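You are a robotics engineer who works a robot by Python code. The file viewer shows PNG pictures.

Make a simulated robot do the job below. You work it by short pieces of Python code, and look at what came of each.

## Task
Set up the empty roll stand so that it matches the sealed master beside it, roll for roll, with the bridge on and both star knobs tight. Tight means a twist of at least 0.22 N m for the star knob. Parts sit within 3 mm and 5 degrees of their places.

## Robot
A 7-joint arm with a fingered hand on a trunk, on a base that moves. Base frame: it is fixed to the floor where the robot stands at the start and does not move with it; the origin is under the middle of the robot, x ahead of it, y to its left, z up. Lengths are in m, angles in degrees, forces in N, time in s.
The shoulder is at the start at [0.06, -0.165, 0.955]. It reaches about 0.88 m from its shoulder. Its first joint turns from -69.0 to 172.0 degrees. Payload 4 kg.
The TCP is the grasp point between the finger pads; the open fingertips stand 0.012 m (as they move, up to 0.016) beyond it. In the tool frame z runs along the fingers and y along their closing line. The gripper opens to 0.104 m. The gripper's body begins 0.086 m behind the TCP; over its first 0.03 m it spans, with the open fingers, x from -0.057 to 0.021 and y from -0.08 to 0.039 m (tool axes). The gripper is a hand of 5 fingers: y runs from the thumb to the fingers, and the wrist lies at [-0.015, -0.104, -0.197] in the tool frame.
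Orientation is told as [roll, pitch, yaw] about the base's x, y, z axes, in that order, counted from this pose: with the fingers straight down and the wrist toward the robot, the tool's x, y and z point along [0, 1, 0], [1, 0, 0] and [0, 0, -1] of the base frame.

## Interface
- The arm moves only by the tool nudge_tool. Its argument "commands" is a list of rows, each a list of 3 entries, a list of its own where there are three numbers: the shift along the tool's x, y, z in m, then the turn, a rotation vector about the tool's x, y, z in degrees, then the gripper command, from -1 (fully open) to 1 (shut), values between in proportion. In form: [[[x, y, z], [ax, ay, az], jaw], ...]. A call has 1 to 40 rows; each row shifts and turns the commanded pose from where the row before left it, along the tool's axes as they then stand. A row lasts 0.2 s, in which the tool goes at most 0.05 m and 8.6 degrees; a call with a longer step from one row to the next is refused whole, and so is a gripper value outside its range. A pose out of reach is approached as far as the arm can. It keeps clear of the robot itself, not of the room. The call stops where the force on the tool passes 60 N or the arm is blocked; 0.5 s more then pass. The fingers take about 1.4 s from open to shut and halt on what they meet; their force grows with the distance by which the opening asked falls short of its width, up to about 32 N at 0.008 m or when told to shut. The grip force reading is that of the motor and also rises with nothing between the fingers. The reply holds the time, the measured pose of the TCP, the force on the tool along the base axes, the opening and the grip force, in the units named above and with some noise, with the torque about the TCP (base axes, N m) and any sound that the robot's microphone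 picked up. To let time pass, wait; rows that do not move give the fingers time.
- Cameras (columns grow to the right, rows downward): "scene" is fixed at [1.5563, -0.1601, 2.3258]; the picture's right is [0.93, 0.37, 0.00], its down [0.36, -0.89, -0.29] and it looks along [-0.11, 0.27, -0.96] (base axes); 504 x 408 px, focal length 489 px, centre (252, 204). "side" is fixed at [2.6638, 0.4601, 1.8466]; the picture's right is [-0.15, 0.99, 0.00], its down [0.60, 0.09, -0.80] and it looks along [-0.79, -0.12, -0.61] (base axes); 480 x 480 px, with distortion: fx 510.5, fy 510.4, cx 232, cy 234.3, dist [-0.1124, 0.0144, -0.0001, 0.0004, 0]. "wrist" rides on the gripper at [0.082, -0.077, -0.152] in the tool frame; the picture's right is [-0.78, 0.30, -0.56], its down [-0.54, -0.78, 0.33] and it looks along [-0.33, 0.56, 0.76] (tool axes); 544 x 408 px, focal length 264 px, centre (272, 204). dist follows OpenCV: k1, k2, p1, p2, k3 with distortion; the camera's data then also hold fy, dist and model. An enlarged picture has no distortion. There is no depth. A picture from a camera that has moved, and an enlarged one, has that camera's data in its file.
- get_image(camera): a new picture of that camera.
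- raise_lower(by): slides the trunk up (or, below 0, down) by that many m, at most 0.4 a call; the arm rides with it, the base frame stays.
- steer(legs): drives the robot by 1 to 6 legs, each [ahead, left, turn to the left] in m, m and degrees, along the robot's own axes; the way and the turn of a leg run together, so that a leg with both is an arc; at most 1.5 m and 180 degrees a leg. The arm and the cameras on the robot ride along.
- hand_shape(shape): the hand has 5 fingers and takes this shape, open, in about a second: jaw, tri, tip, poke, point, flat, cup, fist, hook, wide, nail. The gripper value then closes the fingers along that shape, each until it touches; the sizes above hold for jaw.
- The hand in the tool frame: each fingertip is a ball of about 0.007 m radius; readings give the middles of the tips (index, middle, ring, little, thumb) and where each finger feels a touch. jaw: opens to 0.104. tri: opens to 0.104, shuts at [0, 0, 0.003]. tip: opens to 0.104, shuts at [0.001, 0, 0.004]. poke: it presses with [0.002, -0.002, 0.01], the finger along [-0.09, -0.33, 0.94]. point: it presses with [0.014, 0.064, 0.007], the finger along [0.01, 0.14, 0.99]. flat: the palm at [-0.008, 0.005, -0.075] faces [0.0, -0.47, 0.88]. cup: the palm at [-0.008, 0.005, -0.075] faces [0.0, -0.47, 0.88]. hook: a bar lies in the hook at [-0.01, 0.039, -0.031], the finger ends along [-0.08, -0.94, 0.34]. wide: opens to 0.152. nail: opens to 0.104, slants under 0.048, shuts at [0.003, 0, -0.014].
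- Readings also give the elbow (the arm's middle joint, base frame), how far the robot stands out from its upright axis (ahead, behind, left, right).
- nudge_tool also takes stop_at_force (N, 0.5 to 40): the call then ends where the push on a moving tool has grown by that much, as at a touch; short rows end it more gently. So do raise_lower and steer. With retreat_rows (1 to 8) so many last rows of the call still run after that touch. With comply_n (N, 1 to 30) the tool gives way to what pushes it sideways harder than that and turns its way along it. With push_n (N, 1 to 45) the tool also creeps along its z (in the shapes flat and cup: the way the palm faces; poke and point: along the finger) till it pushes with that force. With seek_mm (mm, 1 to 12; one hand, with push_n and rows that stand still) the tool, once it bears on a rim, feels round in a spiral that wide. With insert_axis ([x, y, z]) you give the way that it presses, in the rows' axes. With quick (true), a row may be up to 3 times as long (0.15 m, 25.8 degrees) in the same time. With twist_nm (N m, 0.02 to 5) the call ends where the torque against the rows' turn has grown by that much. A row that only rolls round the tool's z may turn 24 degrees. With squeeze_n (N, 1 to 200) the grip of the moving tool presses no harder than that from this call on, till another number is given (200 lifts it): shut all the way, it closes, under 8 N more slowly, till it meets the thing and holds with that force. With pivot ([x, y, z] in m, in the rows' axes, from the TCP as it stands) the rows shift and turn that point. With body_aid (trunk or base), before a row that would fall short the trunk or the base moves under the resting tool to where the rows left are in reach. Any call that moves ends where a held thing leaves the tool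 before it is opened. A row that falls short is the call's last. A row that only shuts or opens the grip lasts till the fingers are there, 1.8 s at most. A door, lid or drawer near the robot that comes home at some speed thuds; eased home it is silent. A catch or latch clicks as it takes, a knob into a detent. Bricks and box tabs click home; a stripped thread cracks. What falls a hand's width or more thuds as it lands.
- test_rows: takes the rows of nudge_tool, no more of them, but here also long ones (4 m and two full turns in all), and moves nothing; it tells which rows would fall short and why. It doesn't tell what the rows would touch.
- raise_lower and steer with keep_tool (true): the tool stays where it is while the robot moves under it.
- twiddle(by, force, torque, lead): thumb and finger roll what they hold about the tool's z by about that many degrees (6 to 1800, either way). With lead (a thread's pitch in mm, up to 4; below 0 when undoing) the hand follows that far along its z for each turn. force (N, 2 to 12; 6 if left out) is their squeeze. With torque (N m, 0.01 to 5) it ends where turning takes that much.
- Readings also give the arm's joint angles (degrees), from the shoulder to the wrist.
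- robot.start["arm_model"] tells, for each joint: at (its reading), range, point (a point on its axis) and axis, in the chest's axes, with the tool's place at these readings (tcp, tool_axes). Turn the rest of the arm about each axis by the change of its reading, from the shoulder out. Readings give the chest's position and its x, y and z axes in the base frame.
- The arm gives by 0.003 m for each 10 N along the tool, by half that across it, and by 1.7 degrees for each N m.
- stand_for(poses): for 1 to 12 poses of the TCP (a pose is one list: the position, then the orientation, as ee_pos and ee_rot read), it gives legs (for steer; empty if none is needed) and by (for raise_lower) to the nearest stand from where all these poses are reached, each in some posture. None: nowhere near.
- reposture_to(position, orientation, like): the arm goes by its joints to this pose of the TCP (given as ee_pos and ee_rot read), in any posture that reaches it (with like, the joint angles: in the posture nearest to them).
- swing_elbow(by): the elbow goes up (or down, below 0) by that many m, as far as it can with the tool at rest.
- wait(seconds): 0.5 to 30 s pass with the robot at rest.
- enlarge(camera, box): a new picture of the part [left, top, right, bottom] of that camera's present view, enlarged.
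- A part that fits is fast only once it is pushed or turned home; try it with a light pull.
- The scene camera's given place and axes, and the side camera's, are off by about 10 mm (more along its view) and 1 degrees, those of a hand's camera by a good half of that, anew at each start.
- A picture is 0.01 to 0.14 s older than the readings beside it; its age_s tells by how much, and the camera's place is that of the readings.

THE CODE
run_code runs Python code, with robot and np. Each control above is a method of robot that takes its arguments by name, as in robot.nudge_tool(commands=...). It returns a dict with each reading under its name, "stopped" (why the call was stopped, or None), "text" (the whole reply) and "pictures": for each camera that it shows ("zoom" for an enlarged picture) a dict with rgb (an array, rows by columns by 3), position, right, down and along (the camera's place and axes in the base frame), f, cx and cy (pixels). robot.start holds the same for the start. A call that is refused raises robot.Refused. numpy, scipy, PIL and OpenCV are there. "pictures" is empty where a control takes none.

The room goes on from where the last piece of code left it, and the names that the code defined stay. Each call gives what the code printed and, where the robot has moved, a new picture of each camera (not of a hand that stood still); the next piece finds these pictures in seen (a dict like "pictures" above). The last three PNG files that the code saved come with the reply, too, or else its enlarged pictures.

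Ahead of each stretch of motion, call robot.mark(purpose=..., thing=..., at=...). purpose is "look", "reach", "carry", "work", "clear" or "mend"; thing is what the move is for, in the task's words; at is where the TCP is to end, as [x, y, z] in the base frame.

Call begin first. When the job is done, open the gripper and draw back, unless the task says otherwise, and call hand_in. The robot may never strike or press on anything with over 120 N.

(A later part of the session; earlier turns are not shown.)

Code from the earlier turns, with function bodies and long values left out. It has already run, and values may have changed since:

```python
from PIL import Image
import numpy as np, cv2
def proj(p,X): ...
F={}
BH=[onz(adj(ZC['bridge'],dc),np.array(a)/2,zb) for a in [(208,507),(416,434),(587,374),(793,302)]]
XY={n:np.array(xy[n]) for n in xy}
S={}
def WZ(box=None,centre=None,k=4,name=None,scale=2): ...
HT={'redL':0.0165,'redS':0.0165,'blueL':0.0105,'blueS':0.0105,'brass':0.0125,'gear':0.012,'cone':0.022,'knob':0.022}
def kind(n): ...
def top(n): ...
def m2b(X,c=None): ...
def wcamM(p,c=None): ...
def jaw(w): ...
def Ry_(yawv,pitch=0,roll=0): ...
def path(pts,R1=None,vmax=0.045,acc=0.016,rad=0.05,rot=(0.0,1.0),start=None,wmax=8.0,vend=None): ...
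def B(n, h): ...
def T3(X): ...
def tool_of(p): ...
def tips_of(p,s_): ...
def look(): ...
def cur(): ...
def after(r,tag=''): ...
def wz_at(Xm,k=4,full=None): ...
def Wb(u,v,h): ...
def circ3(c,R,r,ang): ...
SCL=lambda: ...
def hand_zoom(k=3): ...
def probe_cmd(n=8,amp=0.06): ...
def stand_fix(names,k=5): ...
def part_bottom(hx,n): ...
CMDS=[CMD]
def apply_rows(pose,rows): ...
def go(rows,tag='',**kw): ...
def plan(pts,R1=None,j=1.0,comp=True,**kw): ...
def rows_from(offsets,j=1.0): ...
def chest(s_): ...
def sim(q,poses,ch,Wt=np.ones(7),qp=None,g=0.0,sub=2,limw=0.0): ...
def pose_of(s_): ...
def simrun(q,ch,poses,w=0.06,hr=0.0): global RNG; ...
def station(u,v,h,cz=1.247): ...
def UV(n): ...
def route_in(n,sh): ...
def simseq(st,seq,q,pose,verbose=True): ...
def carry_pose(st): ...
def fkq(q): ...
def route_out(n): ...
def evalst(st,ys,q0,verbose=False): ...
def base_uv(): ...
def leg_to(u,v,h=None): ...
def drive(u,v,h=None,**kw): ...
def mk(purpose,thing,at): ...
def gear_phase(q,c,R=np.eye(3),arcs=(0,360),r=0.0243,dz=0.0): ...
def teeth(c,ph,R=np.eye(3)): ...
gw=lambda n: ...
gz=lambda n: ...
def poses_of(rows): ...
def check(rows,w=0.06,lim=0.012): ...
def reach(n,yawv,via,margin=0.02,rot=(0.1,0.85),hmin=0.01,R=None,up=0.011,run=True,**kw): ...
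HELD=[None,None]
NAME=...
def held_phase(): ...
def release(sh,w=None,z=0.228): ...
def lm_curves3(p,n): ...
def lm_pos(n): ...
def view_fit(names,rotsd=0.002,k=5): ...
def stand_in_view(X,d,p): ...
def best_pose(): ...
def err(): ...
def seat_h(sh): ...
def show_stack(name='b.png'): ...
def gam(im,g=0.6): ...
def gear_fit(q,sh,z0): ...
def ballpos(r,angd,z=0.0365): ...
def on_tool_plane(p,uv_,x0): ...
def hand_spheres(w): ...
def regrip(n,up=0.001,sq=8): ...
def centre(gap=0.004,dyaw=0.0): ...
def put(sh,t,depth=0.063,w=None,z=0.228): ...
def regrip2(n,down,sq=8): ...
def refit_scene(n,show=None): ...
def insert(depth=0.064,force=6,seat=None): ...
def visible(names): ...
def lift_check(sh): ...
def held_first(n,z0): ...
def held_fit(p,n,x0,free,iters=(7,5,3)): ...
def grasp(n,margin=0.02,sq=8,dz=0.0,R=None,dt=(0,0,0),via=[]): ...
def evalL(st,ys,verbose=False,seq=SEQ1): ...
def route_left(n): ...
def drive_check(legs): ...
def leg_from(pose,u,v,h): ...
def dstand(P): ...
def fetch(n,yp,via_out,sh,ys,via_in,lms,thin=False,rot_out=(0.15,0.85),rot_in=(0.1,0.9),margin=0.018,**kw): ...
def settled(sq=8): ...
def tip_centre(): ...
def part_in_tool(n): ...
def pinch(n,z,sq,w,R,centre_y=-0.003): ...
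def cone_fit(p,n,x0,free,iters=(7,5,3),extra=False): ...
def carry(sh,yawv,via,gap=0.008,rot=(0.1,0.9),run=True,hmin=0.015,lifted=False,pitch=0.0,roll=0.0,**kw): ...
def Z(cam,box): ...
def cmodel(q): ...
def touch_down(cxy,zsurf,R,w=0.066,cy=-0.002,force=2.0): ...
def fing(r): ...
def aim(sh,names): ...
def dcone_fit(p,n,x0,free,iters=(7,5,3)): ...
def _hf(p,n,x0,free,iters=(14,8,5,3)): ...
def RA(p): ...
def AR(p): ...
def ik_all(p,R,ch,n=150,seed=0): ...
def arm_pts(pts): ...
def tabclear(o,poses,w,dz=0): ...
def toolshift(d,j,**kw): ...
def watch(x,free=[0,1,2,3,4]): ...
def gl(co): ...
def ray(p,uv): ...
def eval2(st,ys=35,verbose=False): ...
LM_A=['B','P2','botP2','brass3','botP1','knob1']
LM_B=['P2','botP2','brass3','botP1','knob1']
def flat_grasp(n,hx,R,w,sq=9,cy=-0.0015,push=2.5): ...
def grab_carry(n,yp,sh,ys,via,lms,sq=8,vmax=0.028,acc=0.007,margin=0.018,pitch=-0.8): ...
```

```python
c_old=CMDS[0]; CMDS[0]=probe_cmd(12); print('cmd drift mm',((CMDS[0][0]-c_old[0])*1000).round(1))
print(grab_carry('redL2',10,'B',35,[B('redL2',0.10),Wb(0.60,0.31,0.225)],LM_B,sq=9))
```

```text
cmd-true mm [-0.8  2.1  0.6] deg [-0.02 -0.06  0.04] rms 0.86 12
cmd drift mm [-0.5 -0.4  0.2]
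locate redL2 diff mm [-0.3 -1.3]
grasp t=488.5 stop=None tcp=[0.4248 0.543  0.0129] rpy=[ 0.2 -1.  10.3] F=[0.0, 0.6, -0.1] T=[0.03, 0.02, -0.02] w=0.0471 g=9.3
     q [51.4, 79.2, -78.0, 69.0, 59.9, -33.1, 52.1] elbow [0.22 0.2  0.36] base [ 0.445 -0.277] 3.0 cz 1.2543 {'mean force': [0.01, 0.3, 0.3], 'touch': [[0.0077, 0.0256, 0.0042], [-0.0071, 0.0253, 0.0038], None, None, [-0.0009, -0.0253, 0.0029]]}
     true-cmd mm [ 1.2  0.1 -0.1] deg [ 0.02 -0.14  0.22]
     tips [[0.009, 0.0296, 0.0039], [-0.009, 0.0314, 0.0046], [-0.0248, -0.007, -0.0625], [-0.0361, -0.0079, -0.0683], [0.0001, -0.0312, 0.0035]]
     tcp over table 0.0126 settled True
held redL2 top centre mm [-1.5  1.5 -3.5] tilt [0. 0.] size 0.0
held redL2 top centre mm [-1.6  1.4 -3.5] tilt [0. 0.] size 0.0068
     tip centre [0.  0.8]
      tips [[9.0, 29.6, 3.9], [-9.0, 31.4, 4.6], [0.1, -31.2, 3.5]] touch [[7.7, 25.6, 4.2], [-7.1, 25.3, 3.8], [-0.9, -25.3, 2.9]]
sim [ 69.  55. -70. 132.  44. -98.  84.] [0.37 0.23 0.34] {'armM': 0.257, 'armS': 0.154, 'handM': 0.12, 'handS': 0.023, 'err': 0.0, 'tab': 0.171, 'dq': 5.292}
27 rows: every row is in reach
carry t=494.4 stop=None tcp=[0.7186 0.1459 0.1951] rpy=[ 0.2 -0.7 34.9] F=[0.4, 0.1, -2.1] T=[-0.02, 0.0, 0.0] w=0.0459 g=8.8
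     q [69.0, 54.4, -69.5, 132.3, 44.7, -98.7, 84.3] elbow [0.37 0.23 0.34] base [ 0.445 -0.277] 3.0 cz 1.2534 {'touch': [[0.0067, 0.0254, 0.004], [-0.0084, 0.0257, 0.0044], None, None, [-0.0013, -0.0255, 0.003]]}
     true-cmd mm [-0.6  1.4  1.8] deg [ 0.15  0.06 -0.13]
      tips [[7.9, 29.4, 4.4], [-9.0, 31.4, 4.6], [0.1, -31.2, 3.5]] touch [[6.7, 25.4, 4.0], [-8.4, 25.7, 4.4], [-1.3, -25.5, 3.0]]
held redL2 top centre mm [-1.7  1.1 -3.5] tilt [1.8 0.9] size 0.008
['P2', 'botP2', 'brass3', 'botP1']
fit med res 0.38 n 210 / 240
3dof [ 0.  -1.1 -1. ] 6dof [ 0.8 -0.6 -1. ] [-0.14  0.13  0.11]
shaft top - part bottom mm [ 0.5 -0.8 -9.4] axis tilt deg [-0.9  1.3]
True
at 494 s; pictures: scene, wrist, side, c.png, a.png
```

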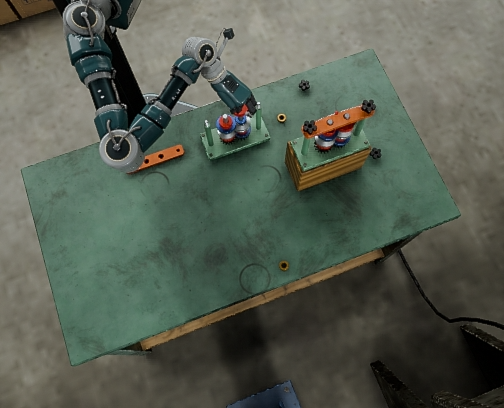

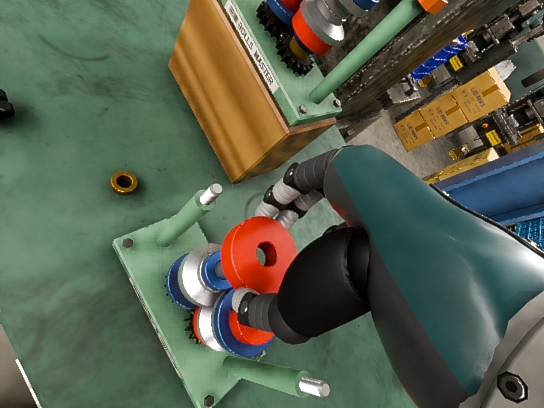

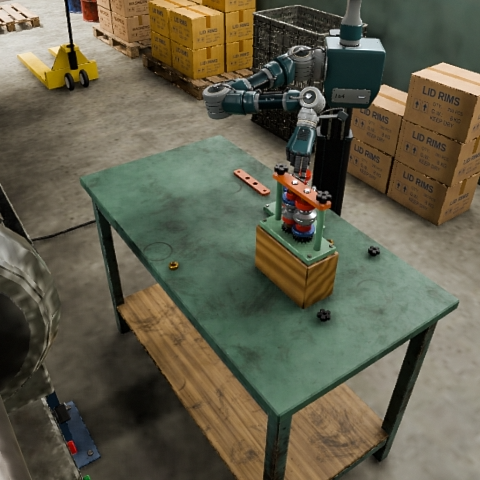

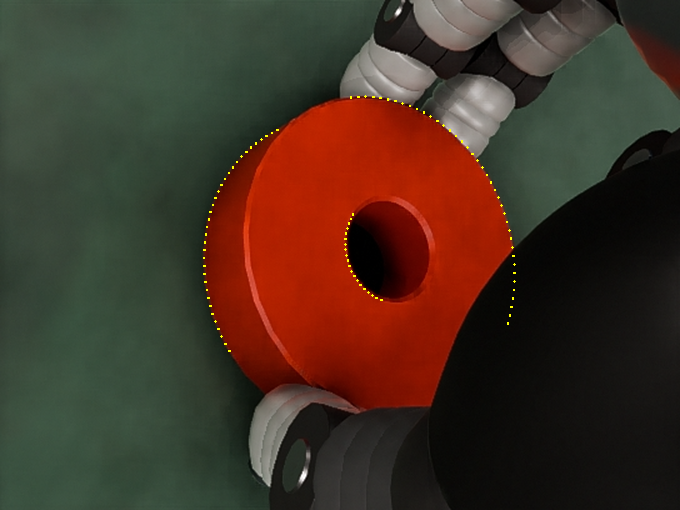

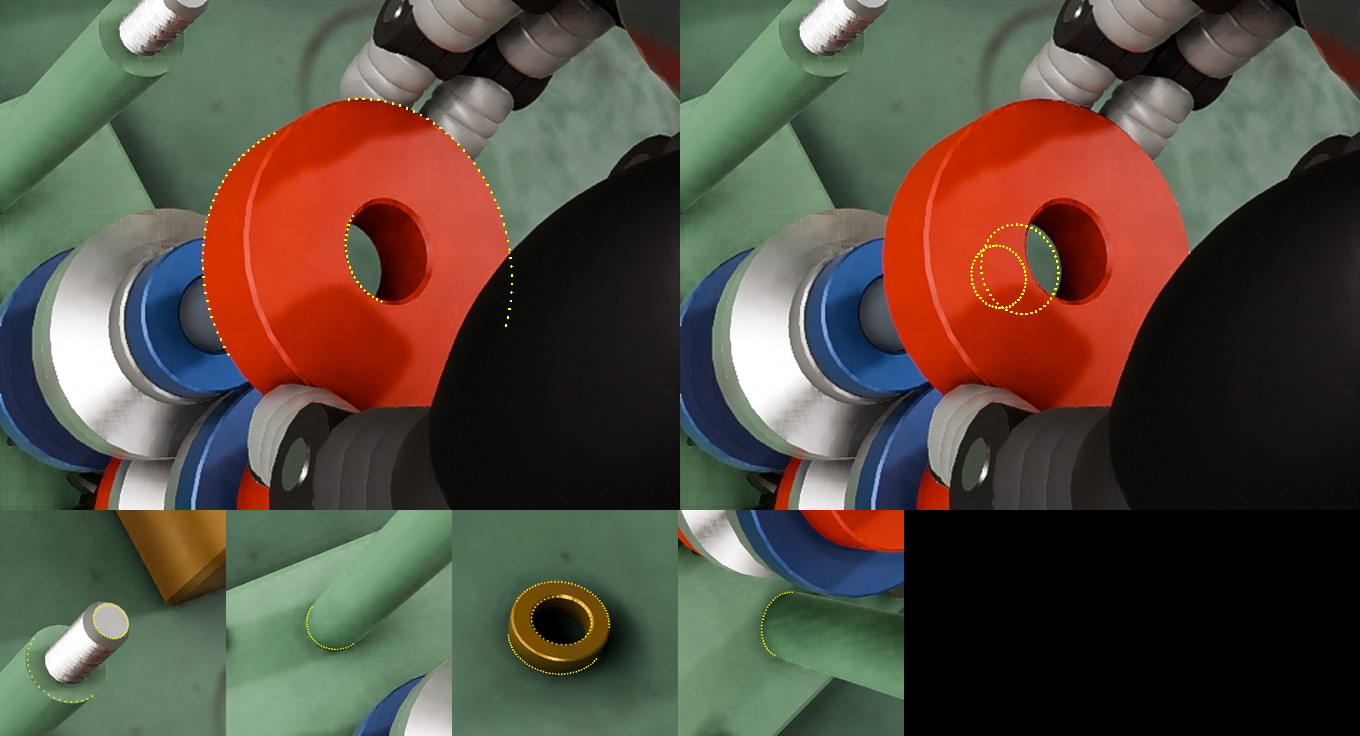

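```python
if put('B','redL',depth=0.026):
    n='brass1'
    for yw in (5,15,25):
        rows=plan([Wb(0.70,0.30,0.228),B(n,0.12),B(n,0.011)],Ry_(yw,pitch=-0.6),j=jaw(0.045),comp=False,rad=0.1,rot=(0.15,0.85),vmax=0.04); print(yw,end=' '); check(rows,0.045)
```

```text
insert t=497.0 stop=None tcp=[0.7186 0.1467 0.1461] rpy=[ 0.1 -0.7 34.8] F=[2.0, -0.8, -1.5] T=[-0.02, 0.01, 0.04] w=0.046 g=9.3
     q [63.1, 54.7, -72.8, 131.0, 37.0, -94.2, 85.6] elbow [0.36 0.22 0.31] base [ 0.445 -0.277] 3.0 cz 1.2534 {'touch': [[0.0075, 0.0249, 0.004], [-0.0072, 0.0267, 0.0038], None, None, [-0.001, -0.0253, 0.0032]]}
     true-cmd mm [0.4 1.1 1.5] deg [ 0.13  0.08 -0.17]
release t=499.4 stop=None tcp=[0.719  0.1471 0.2308] rpy=[ 0.1 -0.7 34.9] F=[0.8, 0.1, 0.6] T=[0.01, 0.04, -0.02] w=0.0673 g=0.2
     q [72.6, 53.7, -65.9, 131.9, 49.9, -102.2, 82.6] elbow [0.38 0.23 0.35] base [ 0.445 -0.277] 3.0 cz 1.2536 
     true-cmd mm [1.  1.  1.1] deg [ 0.13  0.05 -0.17]
5 sim [ 67.  31. -60.  14.  44. -42.  40.] [0.5 0.2 0.3] {'armM': 0.133, 'armS': 0.102, 'handM': 0.049, 'handS': 0.048, 'err': 0.018, 'tab': 0.17, 'dq': 17.65}
17 rows: would fall short: row 14, 15, 16 (row 14: joint 4 at its end (1 is at the shoulder); short by 0.007 m and 0.0 degrees; the last pose is in reach with the trunk moved by -0.1 m; with body_aid the robot looks for a place from which the rows are in reach)
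15 sim [ 68.  31. -59.  10.  55. -37.  21.] [0.5 0.2 0.3] {'armM': 0.146, 'armS': 0.105, 'handM': 0.063, 'handS': 0.048, 'err': 0.016, 'tab': 0.17, 'dq': 21.404}
17 rows: would fall short: row 15, 16 (row 15: the arm is stretched; short by 0.026 m and 0.0 degrees; the last pose is in reach with the trunk moved by -0.1 m; with body_aid the robot looks for a place from which the rows are in reach)
25 sim [ 67.  33. -56.  12.  63. -36.   4.] [0.49 0.2  0.3 ] {'armM': 0.158, 'armS': 0.113, 'handM': 0.078, 'handS': 0.048, 'err': 0.018, 'tab': 0.17, 'dq': 18.103}
17 rows: would fall short: row 14, 15, 16 (row 14: the arm is stretched; short by 0.006 m and 0.0 degrees; the last pose is in reach with the trunk moved by -0.1 m; with body_aid the robot looks for a place from which the rows are in reach)
at 499 s; pictures: scene, wrist, side, c.png, b.png
```

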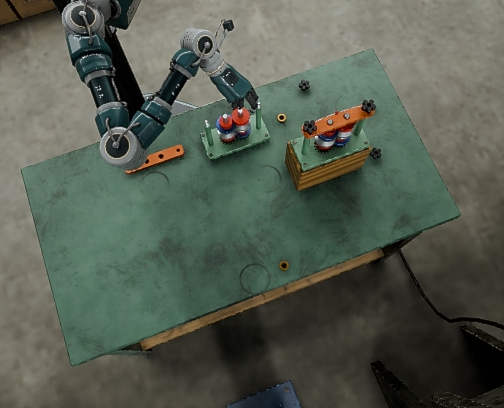

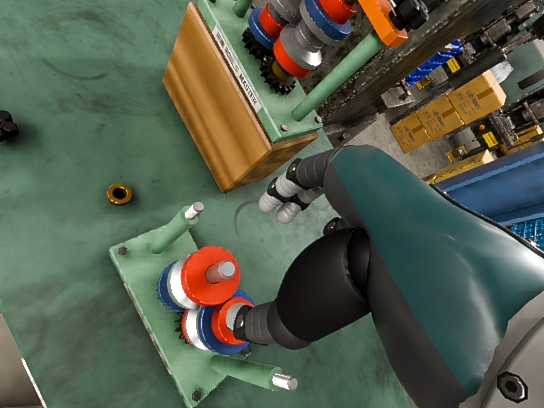

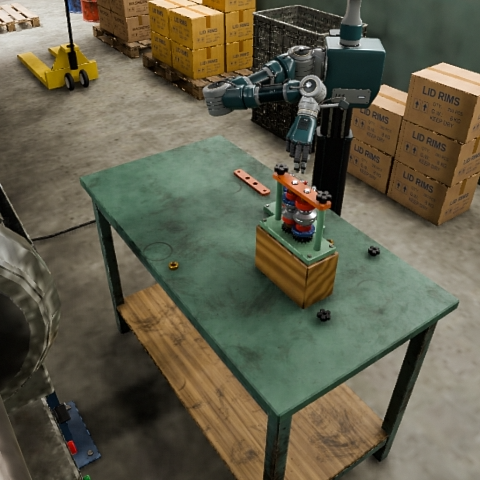

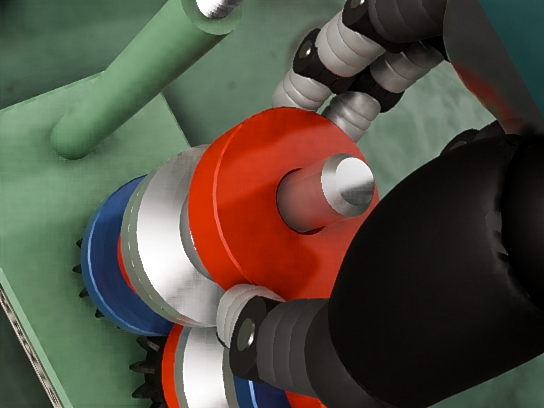

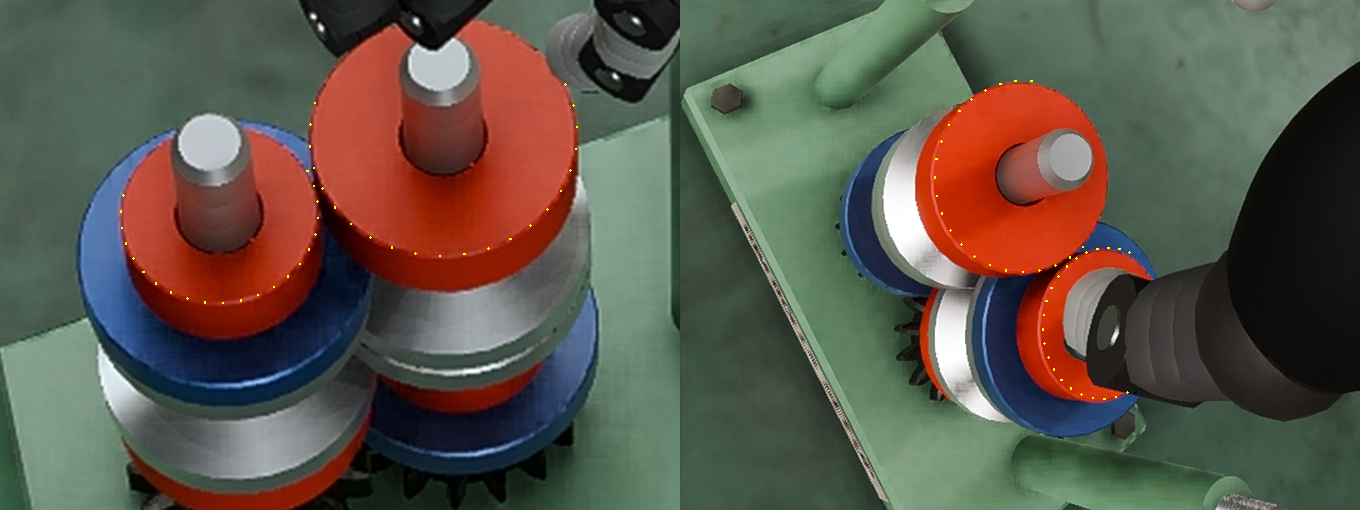

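```python
n='brass3'; XY[n]=0.5*(XY[n]+refit_scene(n))
for yw in (0,12,25,35):
    rows=plan([Wb(0.87,0.135,0.232),B(n,0.012)],Ry_(yw,pitch=-0.6),j=jaw(0.045),comp=False,rad=0.06,rot=(0.1,0.6),vmax=0.04); print(yw,end=' '); check(rows,0.045)
```

```text
fit med res 0.31 n 195 / 240
moved mm [-0.0934  0.1349]
0 sim [ 71.  20. -97.  85.  40. -95. 122.] [0.56 0.17 0.3 ] {'armM': 0.176, 'armS': 0.041, 'handM': 0.084, 'handS': 0.018, 'err': 0.0, 'tab': 0.169, 'dq': 8.251}
12 rows: every row is in reach
12 sim [ 64.  24. -88.  90.  30. -93. 108.] [0.53 0.17 0.27] {'armM': 0.179, 'armS': 0.02, 'handM': 0.083, 'handS': 0.019, 'err': 0.0, 'tab': 0.169, 'dq': 8.165}
12 rows: every row is in reach
25 sim [ 60.  28. -83.  94.  25. -87.  95.] [0.51 0.18 0.25] {'armM': 0.18, 'armS': 0.006, 'handM': 0.085, 'handS': 0.015, 'err': 0.0, 'tab': 0.169, 'dq': 7.371}
12 rows: every row is in reach
35 sim [ 59.  31. -83.  96.  25. -80.  86.] [0.49 0.18 0.25] {'armM': 0.176, 'armS': 0.005, 'handM': 0.087, 'handS': 0.008, 'err': 0.0, 'tab': 0.169, 'dq': 6.886}
12 rows: every row is in reach
at 499 s; pictures: scene, wrist, side, 1144_zoom.png, 1145_zoom.png
```

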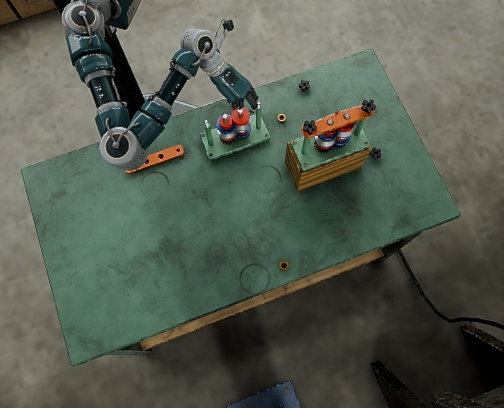

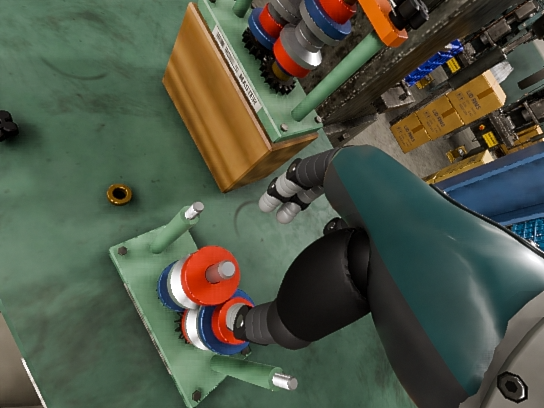

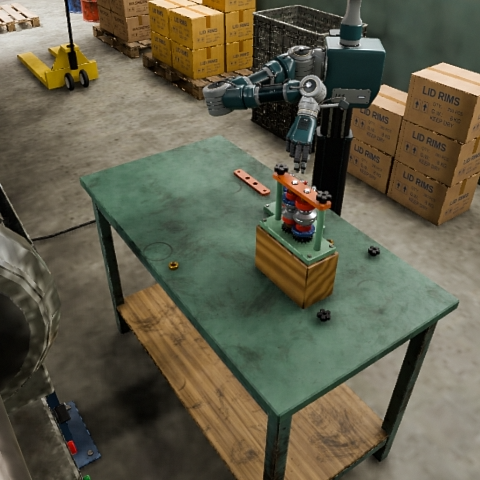

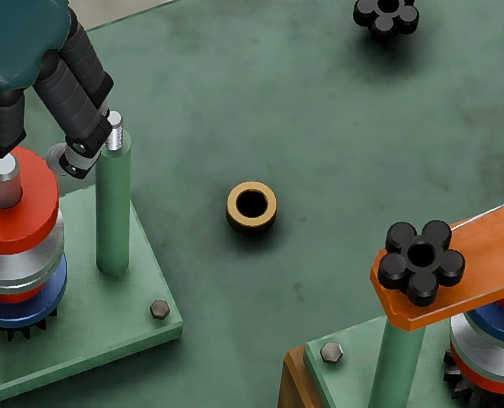

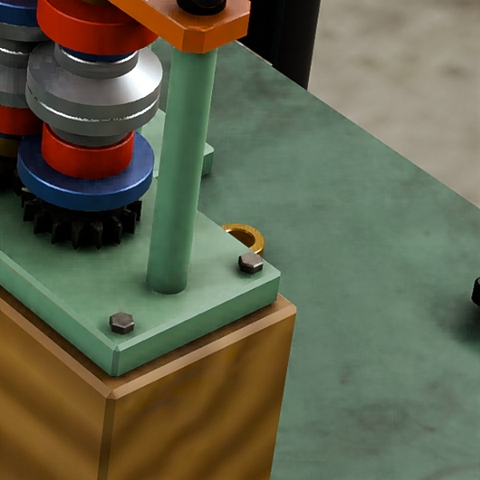

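```python
r=reach(n,-2,[Wb(0.885,0.135,0.235),B(n,0.06)+Wb(0.008,0,0)-Wb(0,0,0)],margin=0.018,rot=(0.05,0.55),R=Ry_(-2,pitch=-0.5),up=0.013,vmax=0.04)
if r:
    hx=part_in_tool(n)
    c0,Rc0=chest(S); pts=fkq(S['joint angles'])[2]@Rc0.T+c0; P,rad=arm_pts(pts); print('arm to stand',(dstand(T3(P))-rad).min().round(3))
```

```text
sim [  75.   19. -100.   86.   45.  -95.  125.] [0.57 0.17 0.32] {'armM': 0.179, 'armS': 0.052, 'handM': 0.085, 'handS': 0.017, 'err': 0.0, 'tab': 0.182, 'dq': 9.734}
12 rows: every row is in reach
reach t=502.2 stop=None tcp=[0.8613 0.1405 0.0264] rpy=[ 0.3 -0.5 -2. ] F=[-0.4, 0.0, 0.1] T=[0.02, 0.0, 0.02] w=0.0445 g=0.1
     q [78.1, 18.8, -105.0, 86.3, 48.5, -93.2, 128.0] elbow [0.58 0.17 0.34] base [ 0.445 -0.277] 3.0 cz 1.255 
     true-cmd mm [-1.5 -0.1  0.6] deg [ 0.15 -0.19  0.07]
held brass3 top centre mm [-0.4 -4.  13.7] tilt [0. 0.] size 0.0
arm to stand 0.05
at 502 s; pictures: scene, wrist, side, b.png
```

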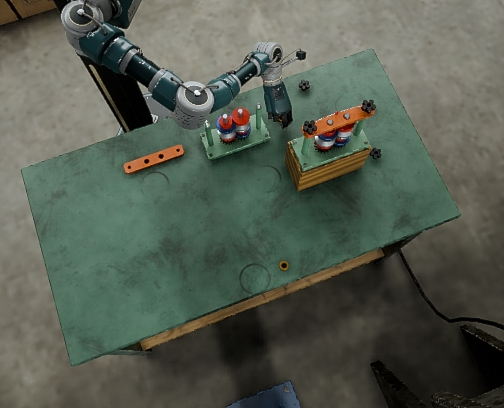

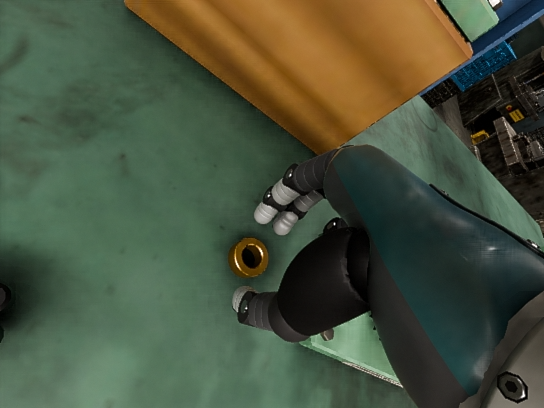

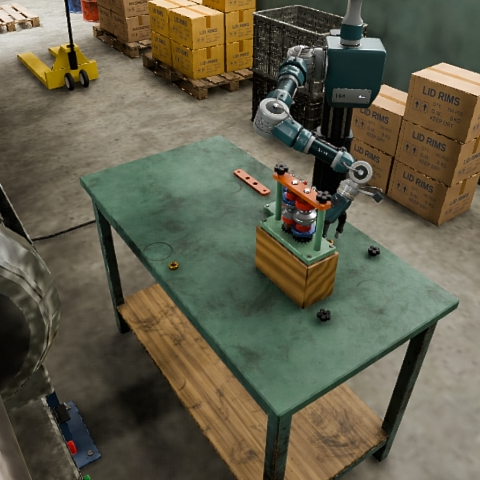

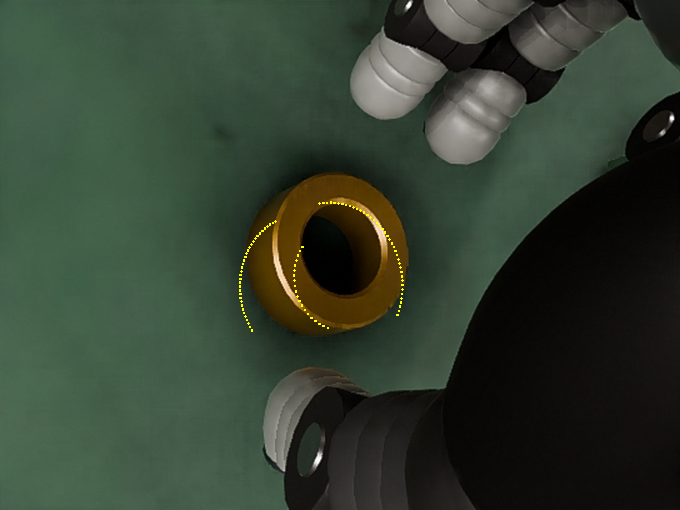

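```python
def part_in_tool(n,iters=(10,7,4,3)):
    tb,Rt=best_pose(); z0=tb[2]-(B(n,0)[2]+HT[kind(n)]*SCL()); c=Rt.T@(B(n,0)+[0,0,HT[kind(n)]*SCL()]-tb); print('expected',(c*1000).round(1))
    hx,im=held_fit(WZ(centre=proj(wcamM(S['full']),top(n))[0],k=3.2),n,[c[0],c[1],z0,0,0,0],[0,1],iters=iters); im.save('b.png'); return hx,np.linalg.norm(hx[:2]-c[:2])
hx,dv=part_in_tool(n)
if dv<0.0025:
    hx=flat_grasp(n,hx,Ry_(-2,pitch=-0.4),0.040,sq=8,cy=-0.0015,push=2); Image.open('a.png').save('c.png')
    if settled(8) and np.linalg.norm(hx[:2]-tip_centre())<0.003:
        r=carry('A',38,[B(n,0.08)+Wb(0.012,0,0)-Wb(0,0,0),Wb(0.87,0.14,0.228)],pitch=-0.6,vmax=0.024,acc=0.006,wmax=4,rot=(0.4,0.93))
        if r: fing(r); aim('A',['B','P2','botP2','botP1','knob1'])
```

```text
expected [ 1.1  0.7 13.7]
held brass3 top centre mm [ 0.6  1.6 13.7] tilt [0. 0.] size 0.0
down t=504.1 stop=stopped in row 7: the force on the tool changed by as much as was asked; the commanded pose now lies on the row's line, as far along as the tool got tcp=[0.8633 0.1446 0.0127] rpy=[ 0.1 -0.4 -1.9] F=[-0.4, -0.2, 0.0] T=[0.04, 0.01, 0.02] w=0.04 g=0.1
     q [76.7, 18.4, -105.3, 84.2, 47.5, -91.6, 127.5] elbow [0.58 0.17 0.33] base [ 0.445 -0.277] 3.0 cz 1.255 {'touch': [None, None, None, None, [0.0037, -0.0306, 0.0122]], 'stopped in row 7': "the force on the tool changed by as much as was asked; the commanded pose now lies on the row's line, as far along as the tool got"}
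cmd-true mm [-0.7  0.2 -1.1] deg [-0.26  0.27 -0.35] rms 0.89 8
     true-cmd mm [ 0.7 -0.6  1.3] deg [ 0.31 -0.26  0.39]
     tcp over surface 0.0128 [[0.0093, 0.0269, 0.0049], [-0.0084, 0.0268, 0.004], [-0.0248, -0.0071, -0.0546], [-0.0361, -0.0083, -0.0606], [-0.0003, -0.0278, 0.0026]]
close t=506.5 stop=None tcp=[0.8619 0.1449 0.0121] rpy=[ 0.1 -0.4 -1.8] F=[0.4, 0.0, 2.1] T=[0.01, -0.03, -0.02] w=0.021 g=7.4
     q [76.7, 18.5, -105.2, 84.2, 47.5, -91.6, 127.5] elbow [0.58 0.17 0.32] base [ 0.445 -0.277] 3.0 cz 1.255 {'mean force': [-0.18, 0.3, 1.9], 'touch': [[0.006, 0.0116, 0.0037], [-0.0062, 0.0119, 0.0042], None, None, [0.0014, -0.0147, 0.0052]]}
cmd-true mm [ 0.1  0.4 -1.1] deg [-0.16  0.27 -0.37] rms 0.85 8
     true-cmd mm [ 0.4 -0.7  1.3] deg [ 0.22 -0.23  0.39]
      tips [[8.1, 16.2, 4.8], [-7.8, 17.4, 3.4], [-0.1, -19.2, 3.9]] touch [[6.0, 11.6, 3.7], [-6.2, 11.9, 4.2], [1.4, -14.7, 5.2]]
     tcp over table 0.0122 settled True
held brass3 top centre mm [-0.7  0.8  0.1] tilt [0. 0.] size 0.0
held brass3 top centre mm [-0.9  0.7  0.1] tilt [0. 0.] size 0.0141
     tip centre [0.  0.2]
sim [  98.   67. -103.  138.   50.  -82.   89.] [0.31 0.23 0.43] {'armM': 0.176, 'armS': 0.046, 'handM': 0.085, 'handS': 0.014, 'err': 0.006, 'tab': 0.17, 'dq': 5.298}
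24 rows: every row is in reach
carry t=511.9 stop=None tcp=[0.668  0.1488 0.1915] rpy=[ 0.1 -0.6 37.7] F=[-0.8, 0.1, 0.0] T=[-0.01, 0.0, 0.02] w=0.0214 g=8.0
     q [97.3, 66.2, -101.1, 139.4, 50.6, -83.5, 89.9] elbow [0.31 0.23 0.42] base [ 0.445 -0.277] 3.0 cz 1.251 {'touch': [[0.0064, 0.0124, 0.0042], [-0.0067, 0.0126, 0.0033], None, None, [0.0003, -0.0132, 0.0031]]}
     true-cmd mm [-0.3 -1.1 -0.6] deg [ 0.17 -0.05 -0.24]
      tips [[9.5, 15.8, 4.7], [-9.6, 15.6, 3.6], [-0.1, -19.2, 3.9]] touch [[6.4, 12.4, 4.2], [-6.7, 12.6, 3.3], [0.3, -13.2, 3.1]]
held brass3 top centre mm [0.8 0.  0.1] tilt [ 1.9 -0.6] size 0.0003
['B', 'P2', 'botP2', 'botP1']
fit med res 0.66 n 151 / 184
3dof [1.3 0.5 0.4] 6dof [-0.6  1.1  0.8] [-0.2  -0.37  0.13]
shaft top - part bottom mm [ 0.6 -1.1 -8.7] axis tilt deg [-1.3 -0.2]
at 512 s; pictures: scene, wrist, side, b.png, c.png, a.png
```

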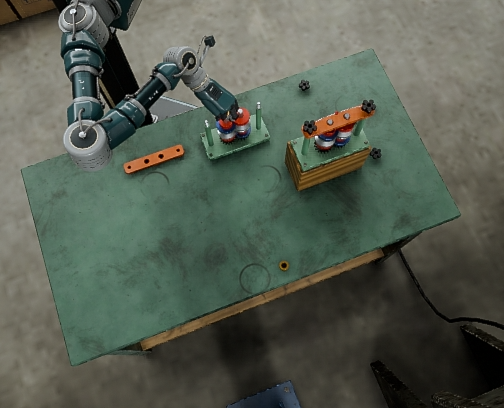

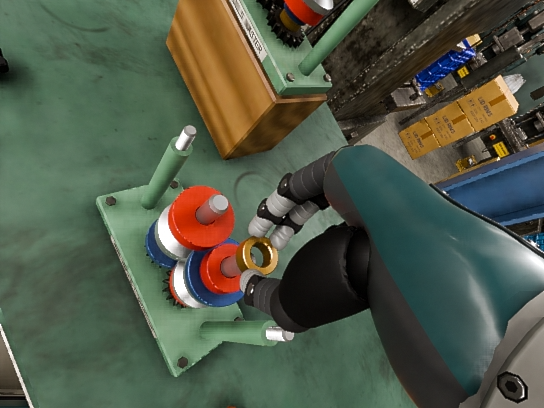

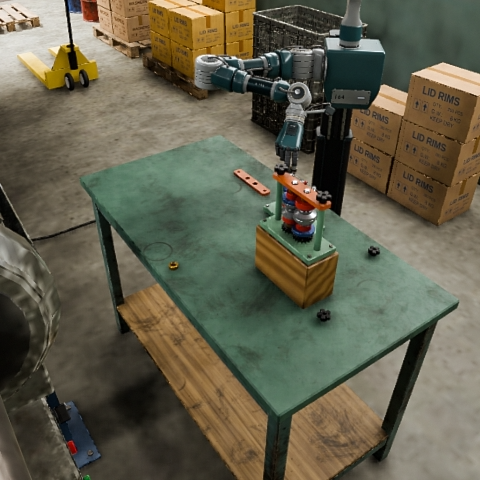

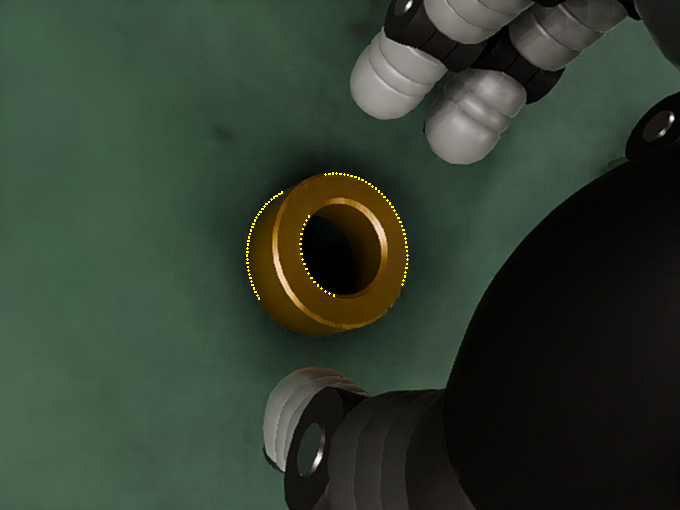

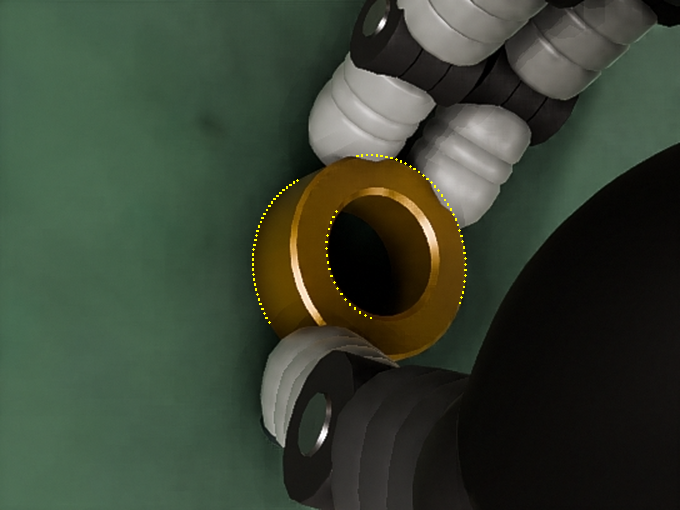

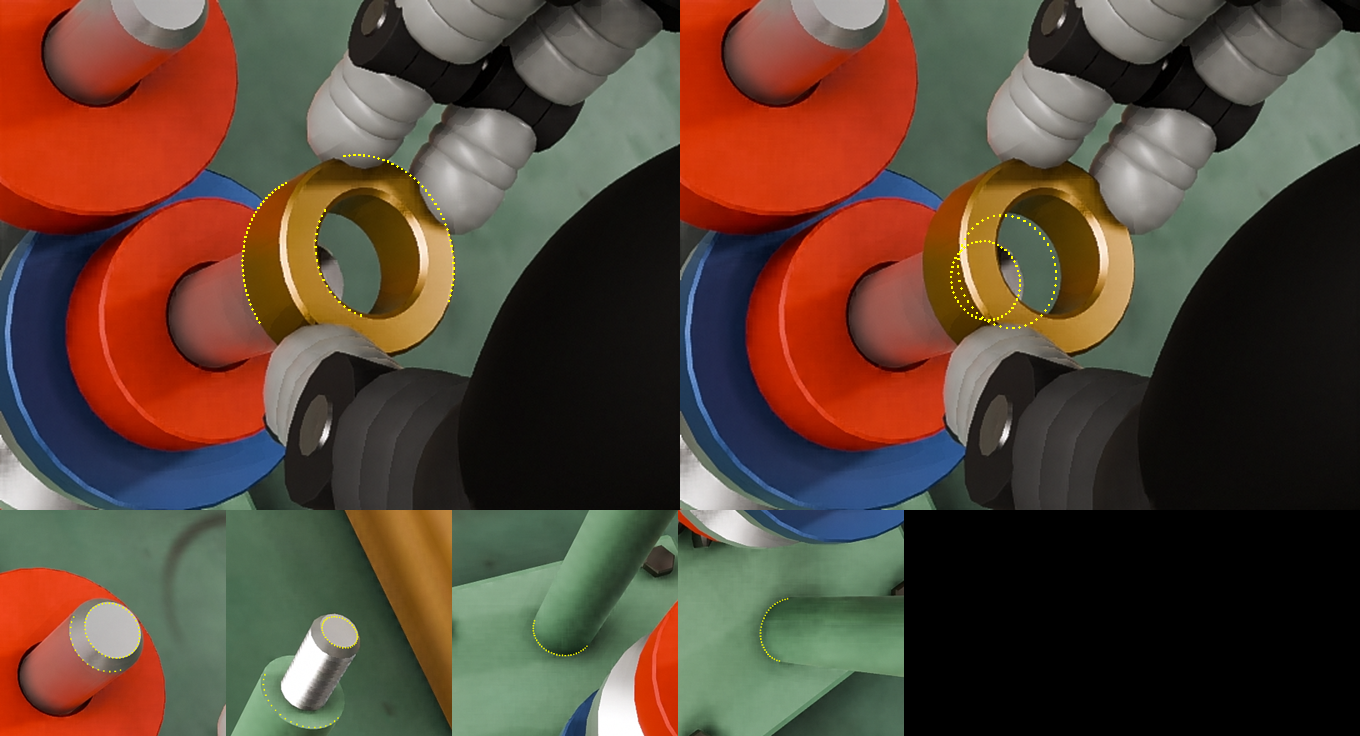

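```python
if put('A','brass',depth=0.014,w=0.042):
    Image.open('b.png').save('d.png'); n='brass1'; mk('reach',NAME[n],B(n,0.012))
    lg=leg_to(0.545,-0.270); drive_check([lg])
    r=robot.steer(legs=[lg]); after(r,'drive'); CMDS[0]=probe_cmd()
    r=reach(n,15,[Wb(0.70,0.30,0.228),B(n,0.12)],margin=0.016,rot=(0.1,0.8),R=Ry_(15,pitch=-0.4),up=0.013,vmax=0.04,hmin=0.02)
    if r: hx,dv=part_in_tool(n)
```

```text
insert t=514.1 stop=None tcp=[0.6693 0.1497 0.1574] rpy=[ 0.2 -0.6 37.8] F=[-1.4, 0.5, 0.5] T=[0.02, -0.01, -0.04] w=0.021 g=7.5
     q [92.1, 65.8, -103.5, 138.4, 43.8, -81.1, 92.0] elbow [0.31 0.23 0.4 ] base [ 0.445 -0.277] 3.0 cz 1.251 {'touch': [[0.0073, 0.0112, 0.0031], [-0.0062, 0.0114, 0.0042], None, None, [0.0004, -0.0138, 0.0035]]}
     true-cmd mm [ 1.2  0.7 -0.2] deg [ 0.13 -0.02 -0.19]
release t=516.6 stop=None tcp=[0.6691 0.152  0.232 ] rpy=[ 0.2 -0.7 37.9] F=[-0.1, 0.5, -0.9] T=[-0.03, -0.02, -0.01] w=0.0428 g=0.1
     q [103.4, 66.8, -97.8, 139.0, 59.2, -86.0, 86.4] elbow [0.31 0.22 0.43] base [ 0.445 -0.277] 3.0 cz 1.2467 
     true-cmd mm [ 1.5 -1.3  0.4] deg [ 0.2  -0.08 -0.16]
min clearance master, stand; base centre to table [0.1   0.044 0.303] end [ 0.545 -0.27 ] 3.0
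drive t=518.5 stop=None tcp=[0.7695 0.1589 0.2318] rpy=[ 0.2 -0.7 37.8] F=[-0.7, -0.3, -0.4] T=[0.03, -0.02, -0.02] w=0.0428 g=0.0
     q [103.4, 66.9, -97.9, 139.1, 59.2, -86.0, 86.4] elbow [0.4  0.23 0.44] base [ 0.545 -0.271] 3.1 cz 1.2469 
cmd-true mm [-1.3  0.5 -1. ] deg [-0.06 -0.03 -0.04] rms 0.87 8
sim [  75.   52. -102.   36.   84.  -34.   32.] [0.49 0.24 0.34] {'armM': 0.143, 'armS': 0.149, 'handM': 0.06, 'handS': 0.044, 'err': 0.001, 'tab': 0.183, 'dq': 11.557}
17 rows: every row is in reach
reach t=522.9 stop=None tcp=[0.6801 0.6041 0.0257] rpy=[-0.3 -0.3 15. ] F=[-0.5, 0.1, 0.4] T=[0.02, -0.01, -0.01] w=0.0433 g=0.1
     q [76.2, 53.7, -102.9, 40.3, 80.8, -34.8, 35.3] elbow [0.48 0.24 0.34] base [ 0.545 -0.271] 3.1 cz 1.2458 
     true-cmd mm [-2.5 -1.8  0. ] deg [-0.2   0.23 -0.06]
expected [ 2.9  1.  13.1]
held brass1 top centre mm [ 1.6  1.4 13.1] tilt [0. 0.] size 0.0
at 523 s; pictures: scene, wrist, side, c.png, d.png, b.png
```

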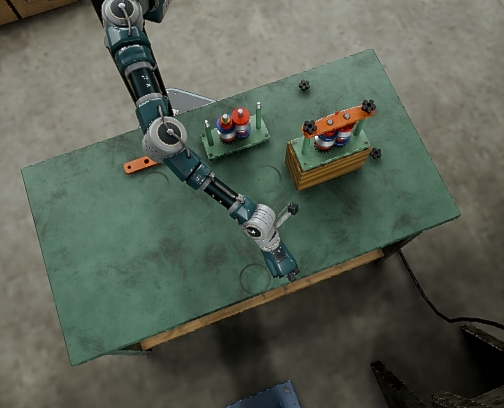

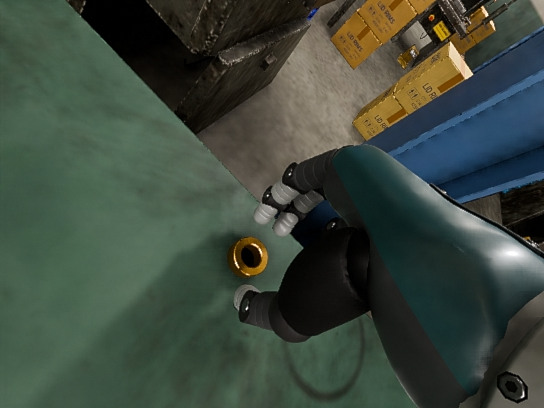

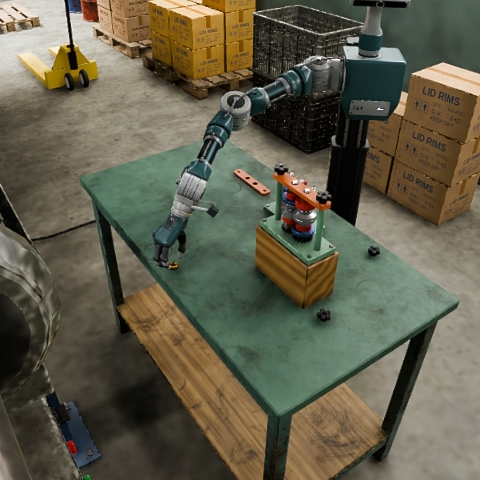

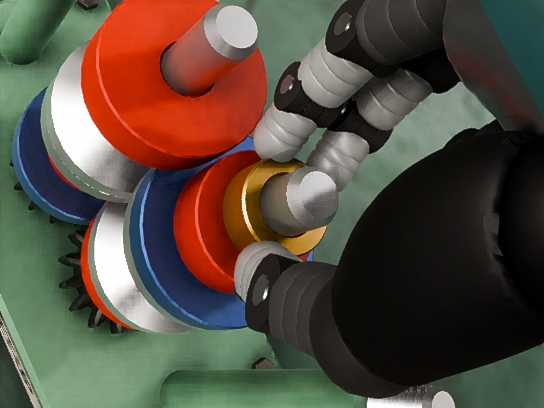

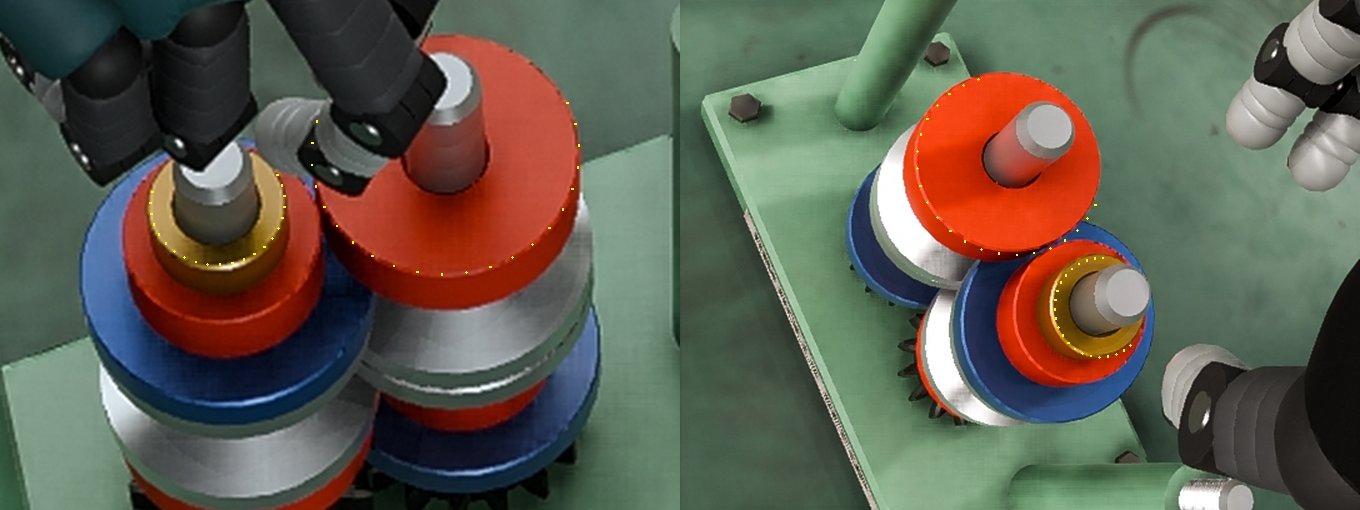

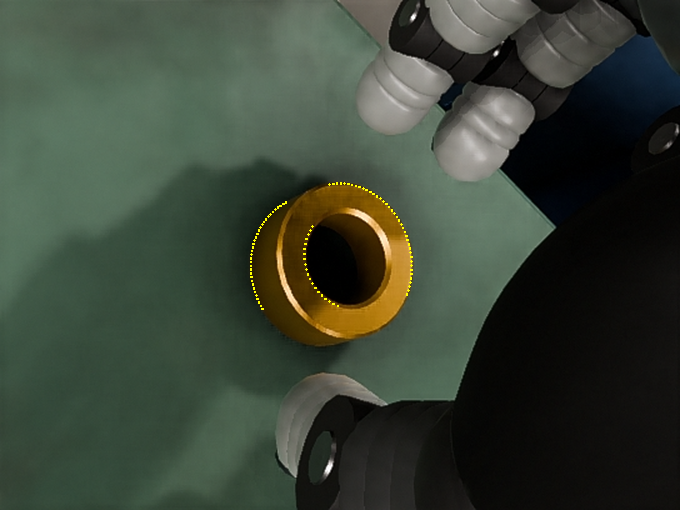

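```python
hx=flat_grasp(n,hx,Ry_(15,pitch=-0.4),0.040,sq=8,cy=-0.0015,push=2)
BC=np.mean(BH,0); print(T3(m2b(BC)),[T3(m2b(h))[0].round(4) for h in BH],{k_:T3(m2b(v_))[0].round(4) for k_,v_ in F.items()})
MID=0.25*(F['P1']+F['A']+F['B']+F['P2'])
def eval3(st,verbose=True):
    ch=station(*st); pose=(Wb(0.66,0.33,0.20),Ry_(20)); q,_,_=simrun(np.array([80,52,-95,80,70,-50,45.]),ch,[pose]*5)
    def run(nm,pts,R,**k):
        nonlocal q,pose
        ps=path(pts,R,start=pose,rad=0.1,**k); q,res,el=simrun(q,ch,ps,0.05); pose=ps[-1]; print('  ',nm,len(ps),q.round(0),el,res)
    run('B',[B('B',0.228),B('B',0.19)],Ry_(35)); run('br',[Wb(0.52,0.14,0.225),Wb(0.419,0.128,0.12),Wb(0.419,0.128,0.012)],Ry_(0),rot=(0,0.6))
    run('br in',[Wb(0.43,0.13,0.2),Wb(0.693,0.149,0.21),Wb(0.693,0.149,0.167)],Ry_(0)); run('k1',[Wb(0.72,0.14,0.23),Wb(0.93,0.07,0.2),B('knob1',0.018)],Ry_(55))
    run('P1',[Wb(0.93,0.07,0.2),B('P1',0.24),B('P1',0.19)],Ry_(0)); run('turn',[B('P1',0.189)],Ry_(60)); run('turn',[B('P1',0.19)],Ry_(-60))
for st in [(0.47,-0.39,-8),(0.50,-0.42,-10)]:
    print(st); eval3(st)
```

```text
down t=524.8 stop=stopped in row 7: the force on the tool changed by as much as was asked; the commanded pose now lies on the row's line, as far along as the tool got tcp=[0.6859 0.606  0.011 ] rpy=[ 0.3 -0.4 14.9] F=[-0.2, -0.3, 2.2] T=[0.07, 0.05, -0.01] w=0.0412 g=0.1
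     q [73.7, 51.1, -101.1, 35.6, 83.4, -33.4, 32.2] elbow [0.49 0.24 0.33] base [ 0.545 -0.271] 3.1 cz 1.2458 {'touch': [None, None, None, None, [0.0047, -0.0308, 0.0121]], 'stopped in row 7': "the force on the tool changed by as much as was asked; the commanded pose now lies on the row's line, as far along as the tool got"}
cmd-true mm [ 0.3 -1.5  1.3] deg [-0.27 -0.1   0.02] rms 0.77 7
     true-cmd mm [-0.3  1.4 -1.3] deg [0.21 0.14 0.02]
     tcp over surface 0.0108 [[0.0076, 0.0261, 0.0035], [-0.0083, 0.0276, 0.0044], [-0.0254, -0.0074, -0.0563], [-0.0372, -0.0083, -0.062], [-0.0003, -0.0282, 0.0026]]
close t=527.2 stop=None tcp=[0.6852 0.6076 0.012 ] rpy=[ 0.2 -0.5 14.9] F=[1.1, -0.4, -0.3] T=[0.0, 0.0, -0.01] w=0.0187 g=7.8
     q [73.7, 51.1, -101.0, 35.4, 83.4, -33.4, 32.0] elbow [0.49 0.24 0.33] base [ 0.545 -0.271] 3.1 cz 1.2457 {'mean force': [-0.29, 0.26, 1.98], 'touch': [[0.0075, 0.0092, 0.0037], [-0.0071, 0.0127, 0.0039], None, None, [-0.0013, -0.0152, 0.0032]]}
cmd-true mm [-1.2  1.4 -0.2] deg [0.37 0.76 0.17] rms 0.75 3
     true-cmd mm [ 1.3 -1.1  0.5] deg [-0.39 -0.73 -0.14]
      tips [[9.1, 15.0, 3.9], [-8.5, 17.6, 3.3], [-0.6, -20.2, 2.4]] touch [[7.5, 9.2, 3.7], [-7.1, 12.7, 3.9], [-1.3, -15.2, 3.2]]
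     tcp over table 0.0121 settled True
held brass1 top centre mm [-2.3 -0.6 -0.1] tilt [0. 0.] size 0.0
held brass1 top centre mm [-2.4 -0.8 -0.1] tilt [0. 0.] size 0.0087
     tip centre [-0.2 -0.4]
[[0.4191 0.128  0.0129]] [array([0.3359, 0.128 , 0.0129]), array([0.3947, 0.128 , 0.0129]), array([0.4433, 0.128 , 0.0129]), array([0.5023, 0.1281, 0.0129])] {'P1': array([0.6102, 0.1495, 0.179 ]), 'A': array([0.6691, 0.1494, 0.1718]), 'B': array([0.7175, 0.1492, 0.1719]), 'P2': array([0.7764, 0.1493, 0.1789]), 'bolt': array([0.5968, 0.1867, 0.0234]), 'mA': array([0.9025, 0.3422, 0.3239]), 'mB': array([0.9508, 0.3419, 0.3236]), 'mK1': array([0.8438, 0.3415, 0.3409]), 'mK2': array([1.01  , 0.3418, 0.3412])}
(0.47, -0.39, -8)
   B 8 [ 92.  53. -95. 112.  56. -72.  71.] [0.32 0.1  0.41] {'armM': 0.193, 'armS': 0.181, 'handM': 0.104, 'handS': 0.022, 'err': 0.0, 'tab': 0.35, 'dq': 6.523}
   br 13 [  76.   88. -117.  129.   19.  -65.  109.] [ 0.13 -0.    0.39] {'armM': 0.268, 'armS': 0.183, 'handM': 0.126, 'handS': 0.019, 'err': 0.002, 'tab': 0.17, 'dq': 7.97}
   br in 13 [ 93.  46. -99. 111.  54. -93. 107.] [0.36 0.11 0.41] {'armM': 0.263, 'armS': 0.17, 'handM': 0.139, 'handS': 0.006, 'err': 0.005, 'tab': 0.181, 'dq': 9.298}
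   k1 13 [  77.    7. -102.   64.   51.  -49.   61.] [0.58 0.03 0.32] {'armM': 0.233, 'armS': 0.096, 'handM': 0.132, 'handS': 0.016, 'err': 0.0, 'tab': 0.176, 'dq': 7.02}
   P1 15 [ 96.  61. -99. 123.  54. -93. 102.] [0.27 0.09 0.42] {'armM': 0.235, 'armS': 0.099, 'handM': 0.143, 'handS': 0.018, 'err': 0.0, 'tab': 0.186, 'dq': 6.446}
   turn 8 [  97.   76. -100.  120.   73.  -53.   30.] [0.19 0.05 0.41] {'armM': 0.319, 'armS': 0.191, 'handM': 0.19, 'handS': 0.018, 'err': 0.0, 'tab': 0.349, 'dq': 11.693}
   turn 15 [ 110.   41. -118.  103.   87. -107.  156.] [0.38 0.1  0.49] {'armM': 0.223, 'armS': 0.186, 'handM': 0.138, 'handS': 0.018, 'err': 0.0, 'tab': 0.35, 'dq': 12.461}
(0.5, -0.42, -10)
   B 8 [ 92.  55. -94. 110.  57. -68.  65.] [0.32 0.06 0.41] {'armM': 0.193, 'armS': 0.182, 'handM': 0.104, 'handS': 0.022, 'err': 0.0, 'tab': 0.35, 'dq': 7.252}
   br 13 [  76.   90. -116.  124.   22.  -59.  103.] [ 0.14 -0.05  0.39] {'armM': 0.268, 'armS': 0.184, 'handM': 0.126, 'handS': 0.019, 'err': 0.0, 'tab': 0.17, 'dq': 6.803}
   br in 13 [ 90.  49. -95. 110.  52. -91. 100.] [0.36 0.07 0.4 ] {'armM': 0.263, 'armS': 0.171, 'handM': 0.139, 'handS': 0.006, 'err': 0.0, 'tab': 0.181, 'dq': 8.728}
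   k1 13 [ 76.  11. -99.  66.  50. -48.  57.] [0.57 0.02 0.31] {'armM': 0.237, 'armS': 0.099, 'handM': 0.132, 'handS': 0.016, 'err': 0.0, 'tab': 0.176, 'dq': 7.011}
   P1 15 [ 93.  64. -95. 120.  53. -90.  95.] [0.27 0.05 0.41] {'armM': 0.238, 'armS': 0.103, 'handM': 0.143, 'handS': 0.018, 'err': 0.0, 'tab': 0.186, 'dq': 6.197}
   turn 8 [ 93.  77. -95. 114.  78. -52.  20.] [0.2  0.01 0.41] {'armM': 0.319, 'armS': 0.191, 'handM': 0.19, 'handS': 0.018, 'err': 0.0, 'tab': 0.348, 'dq': 12.116}
   turn 15 [ 108.   44. -117.  101.   83. -107.  150.] [0.38 0.06 0.48] {'armM': 0.223, 'armS': 0.186, 'handM': 0.138, 'handS': 0.018, 'err': 0.0, 'tab': 0.349, 'dq': 12.915}
at 527 s; pictures: scene, wrist, side, a.png
```

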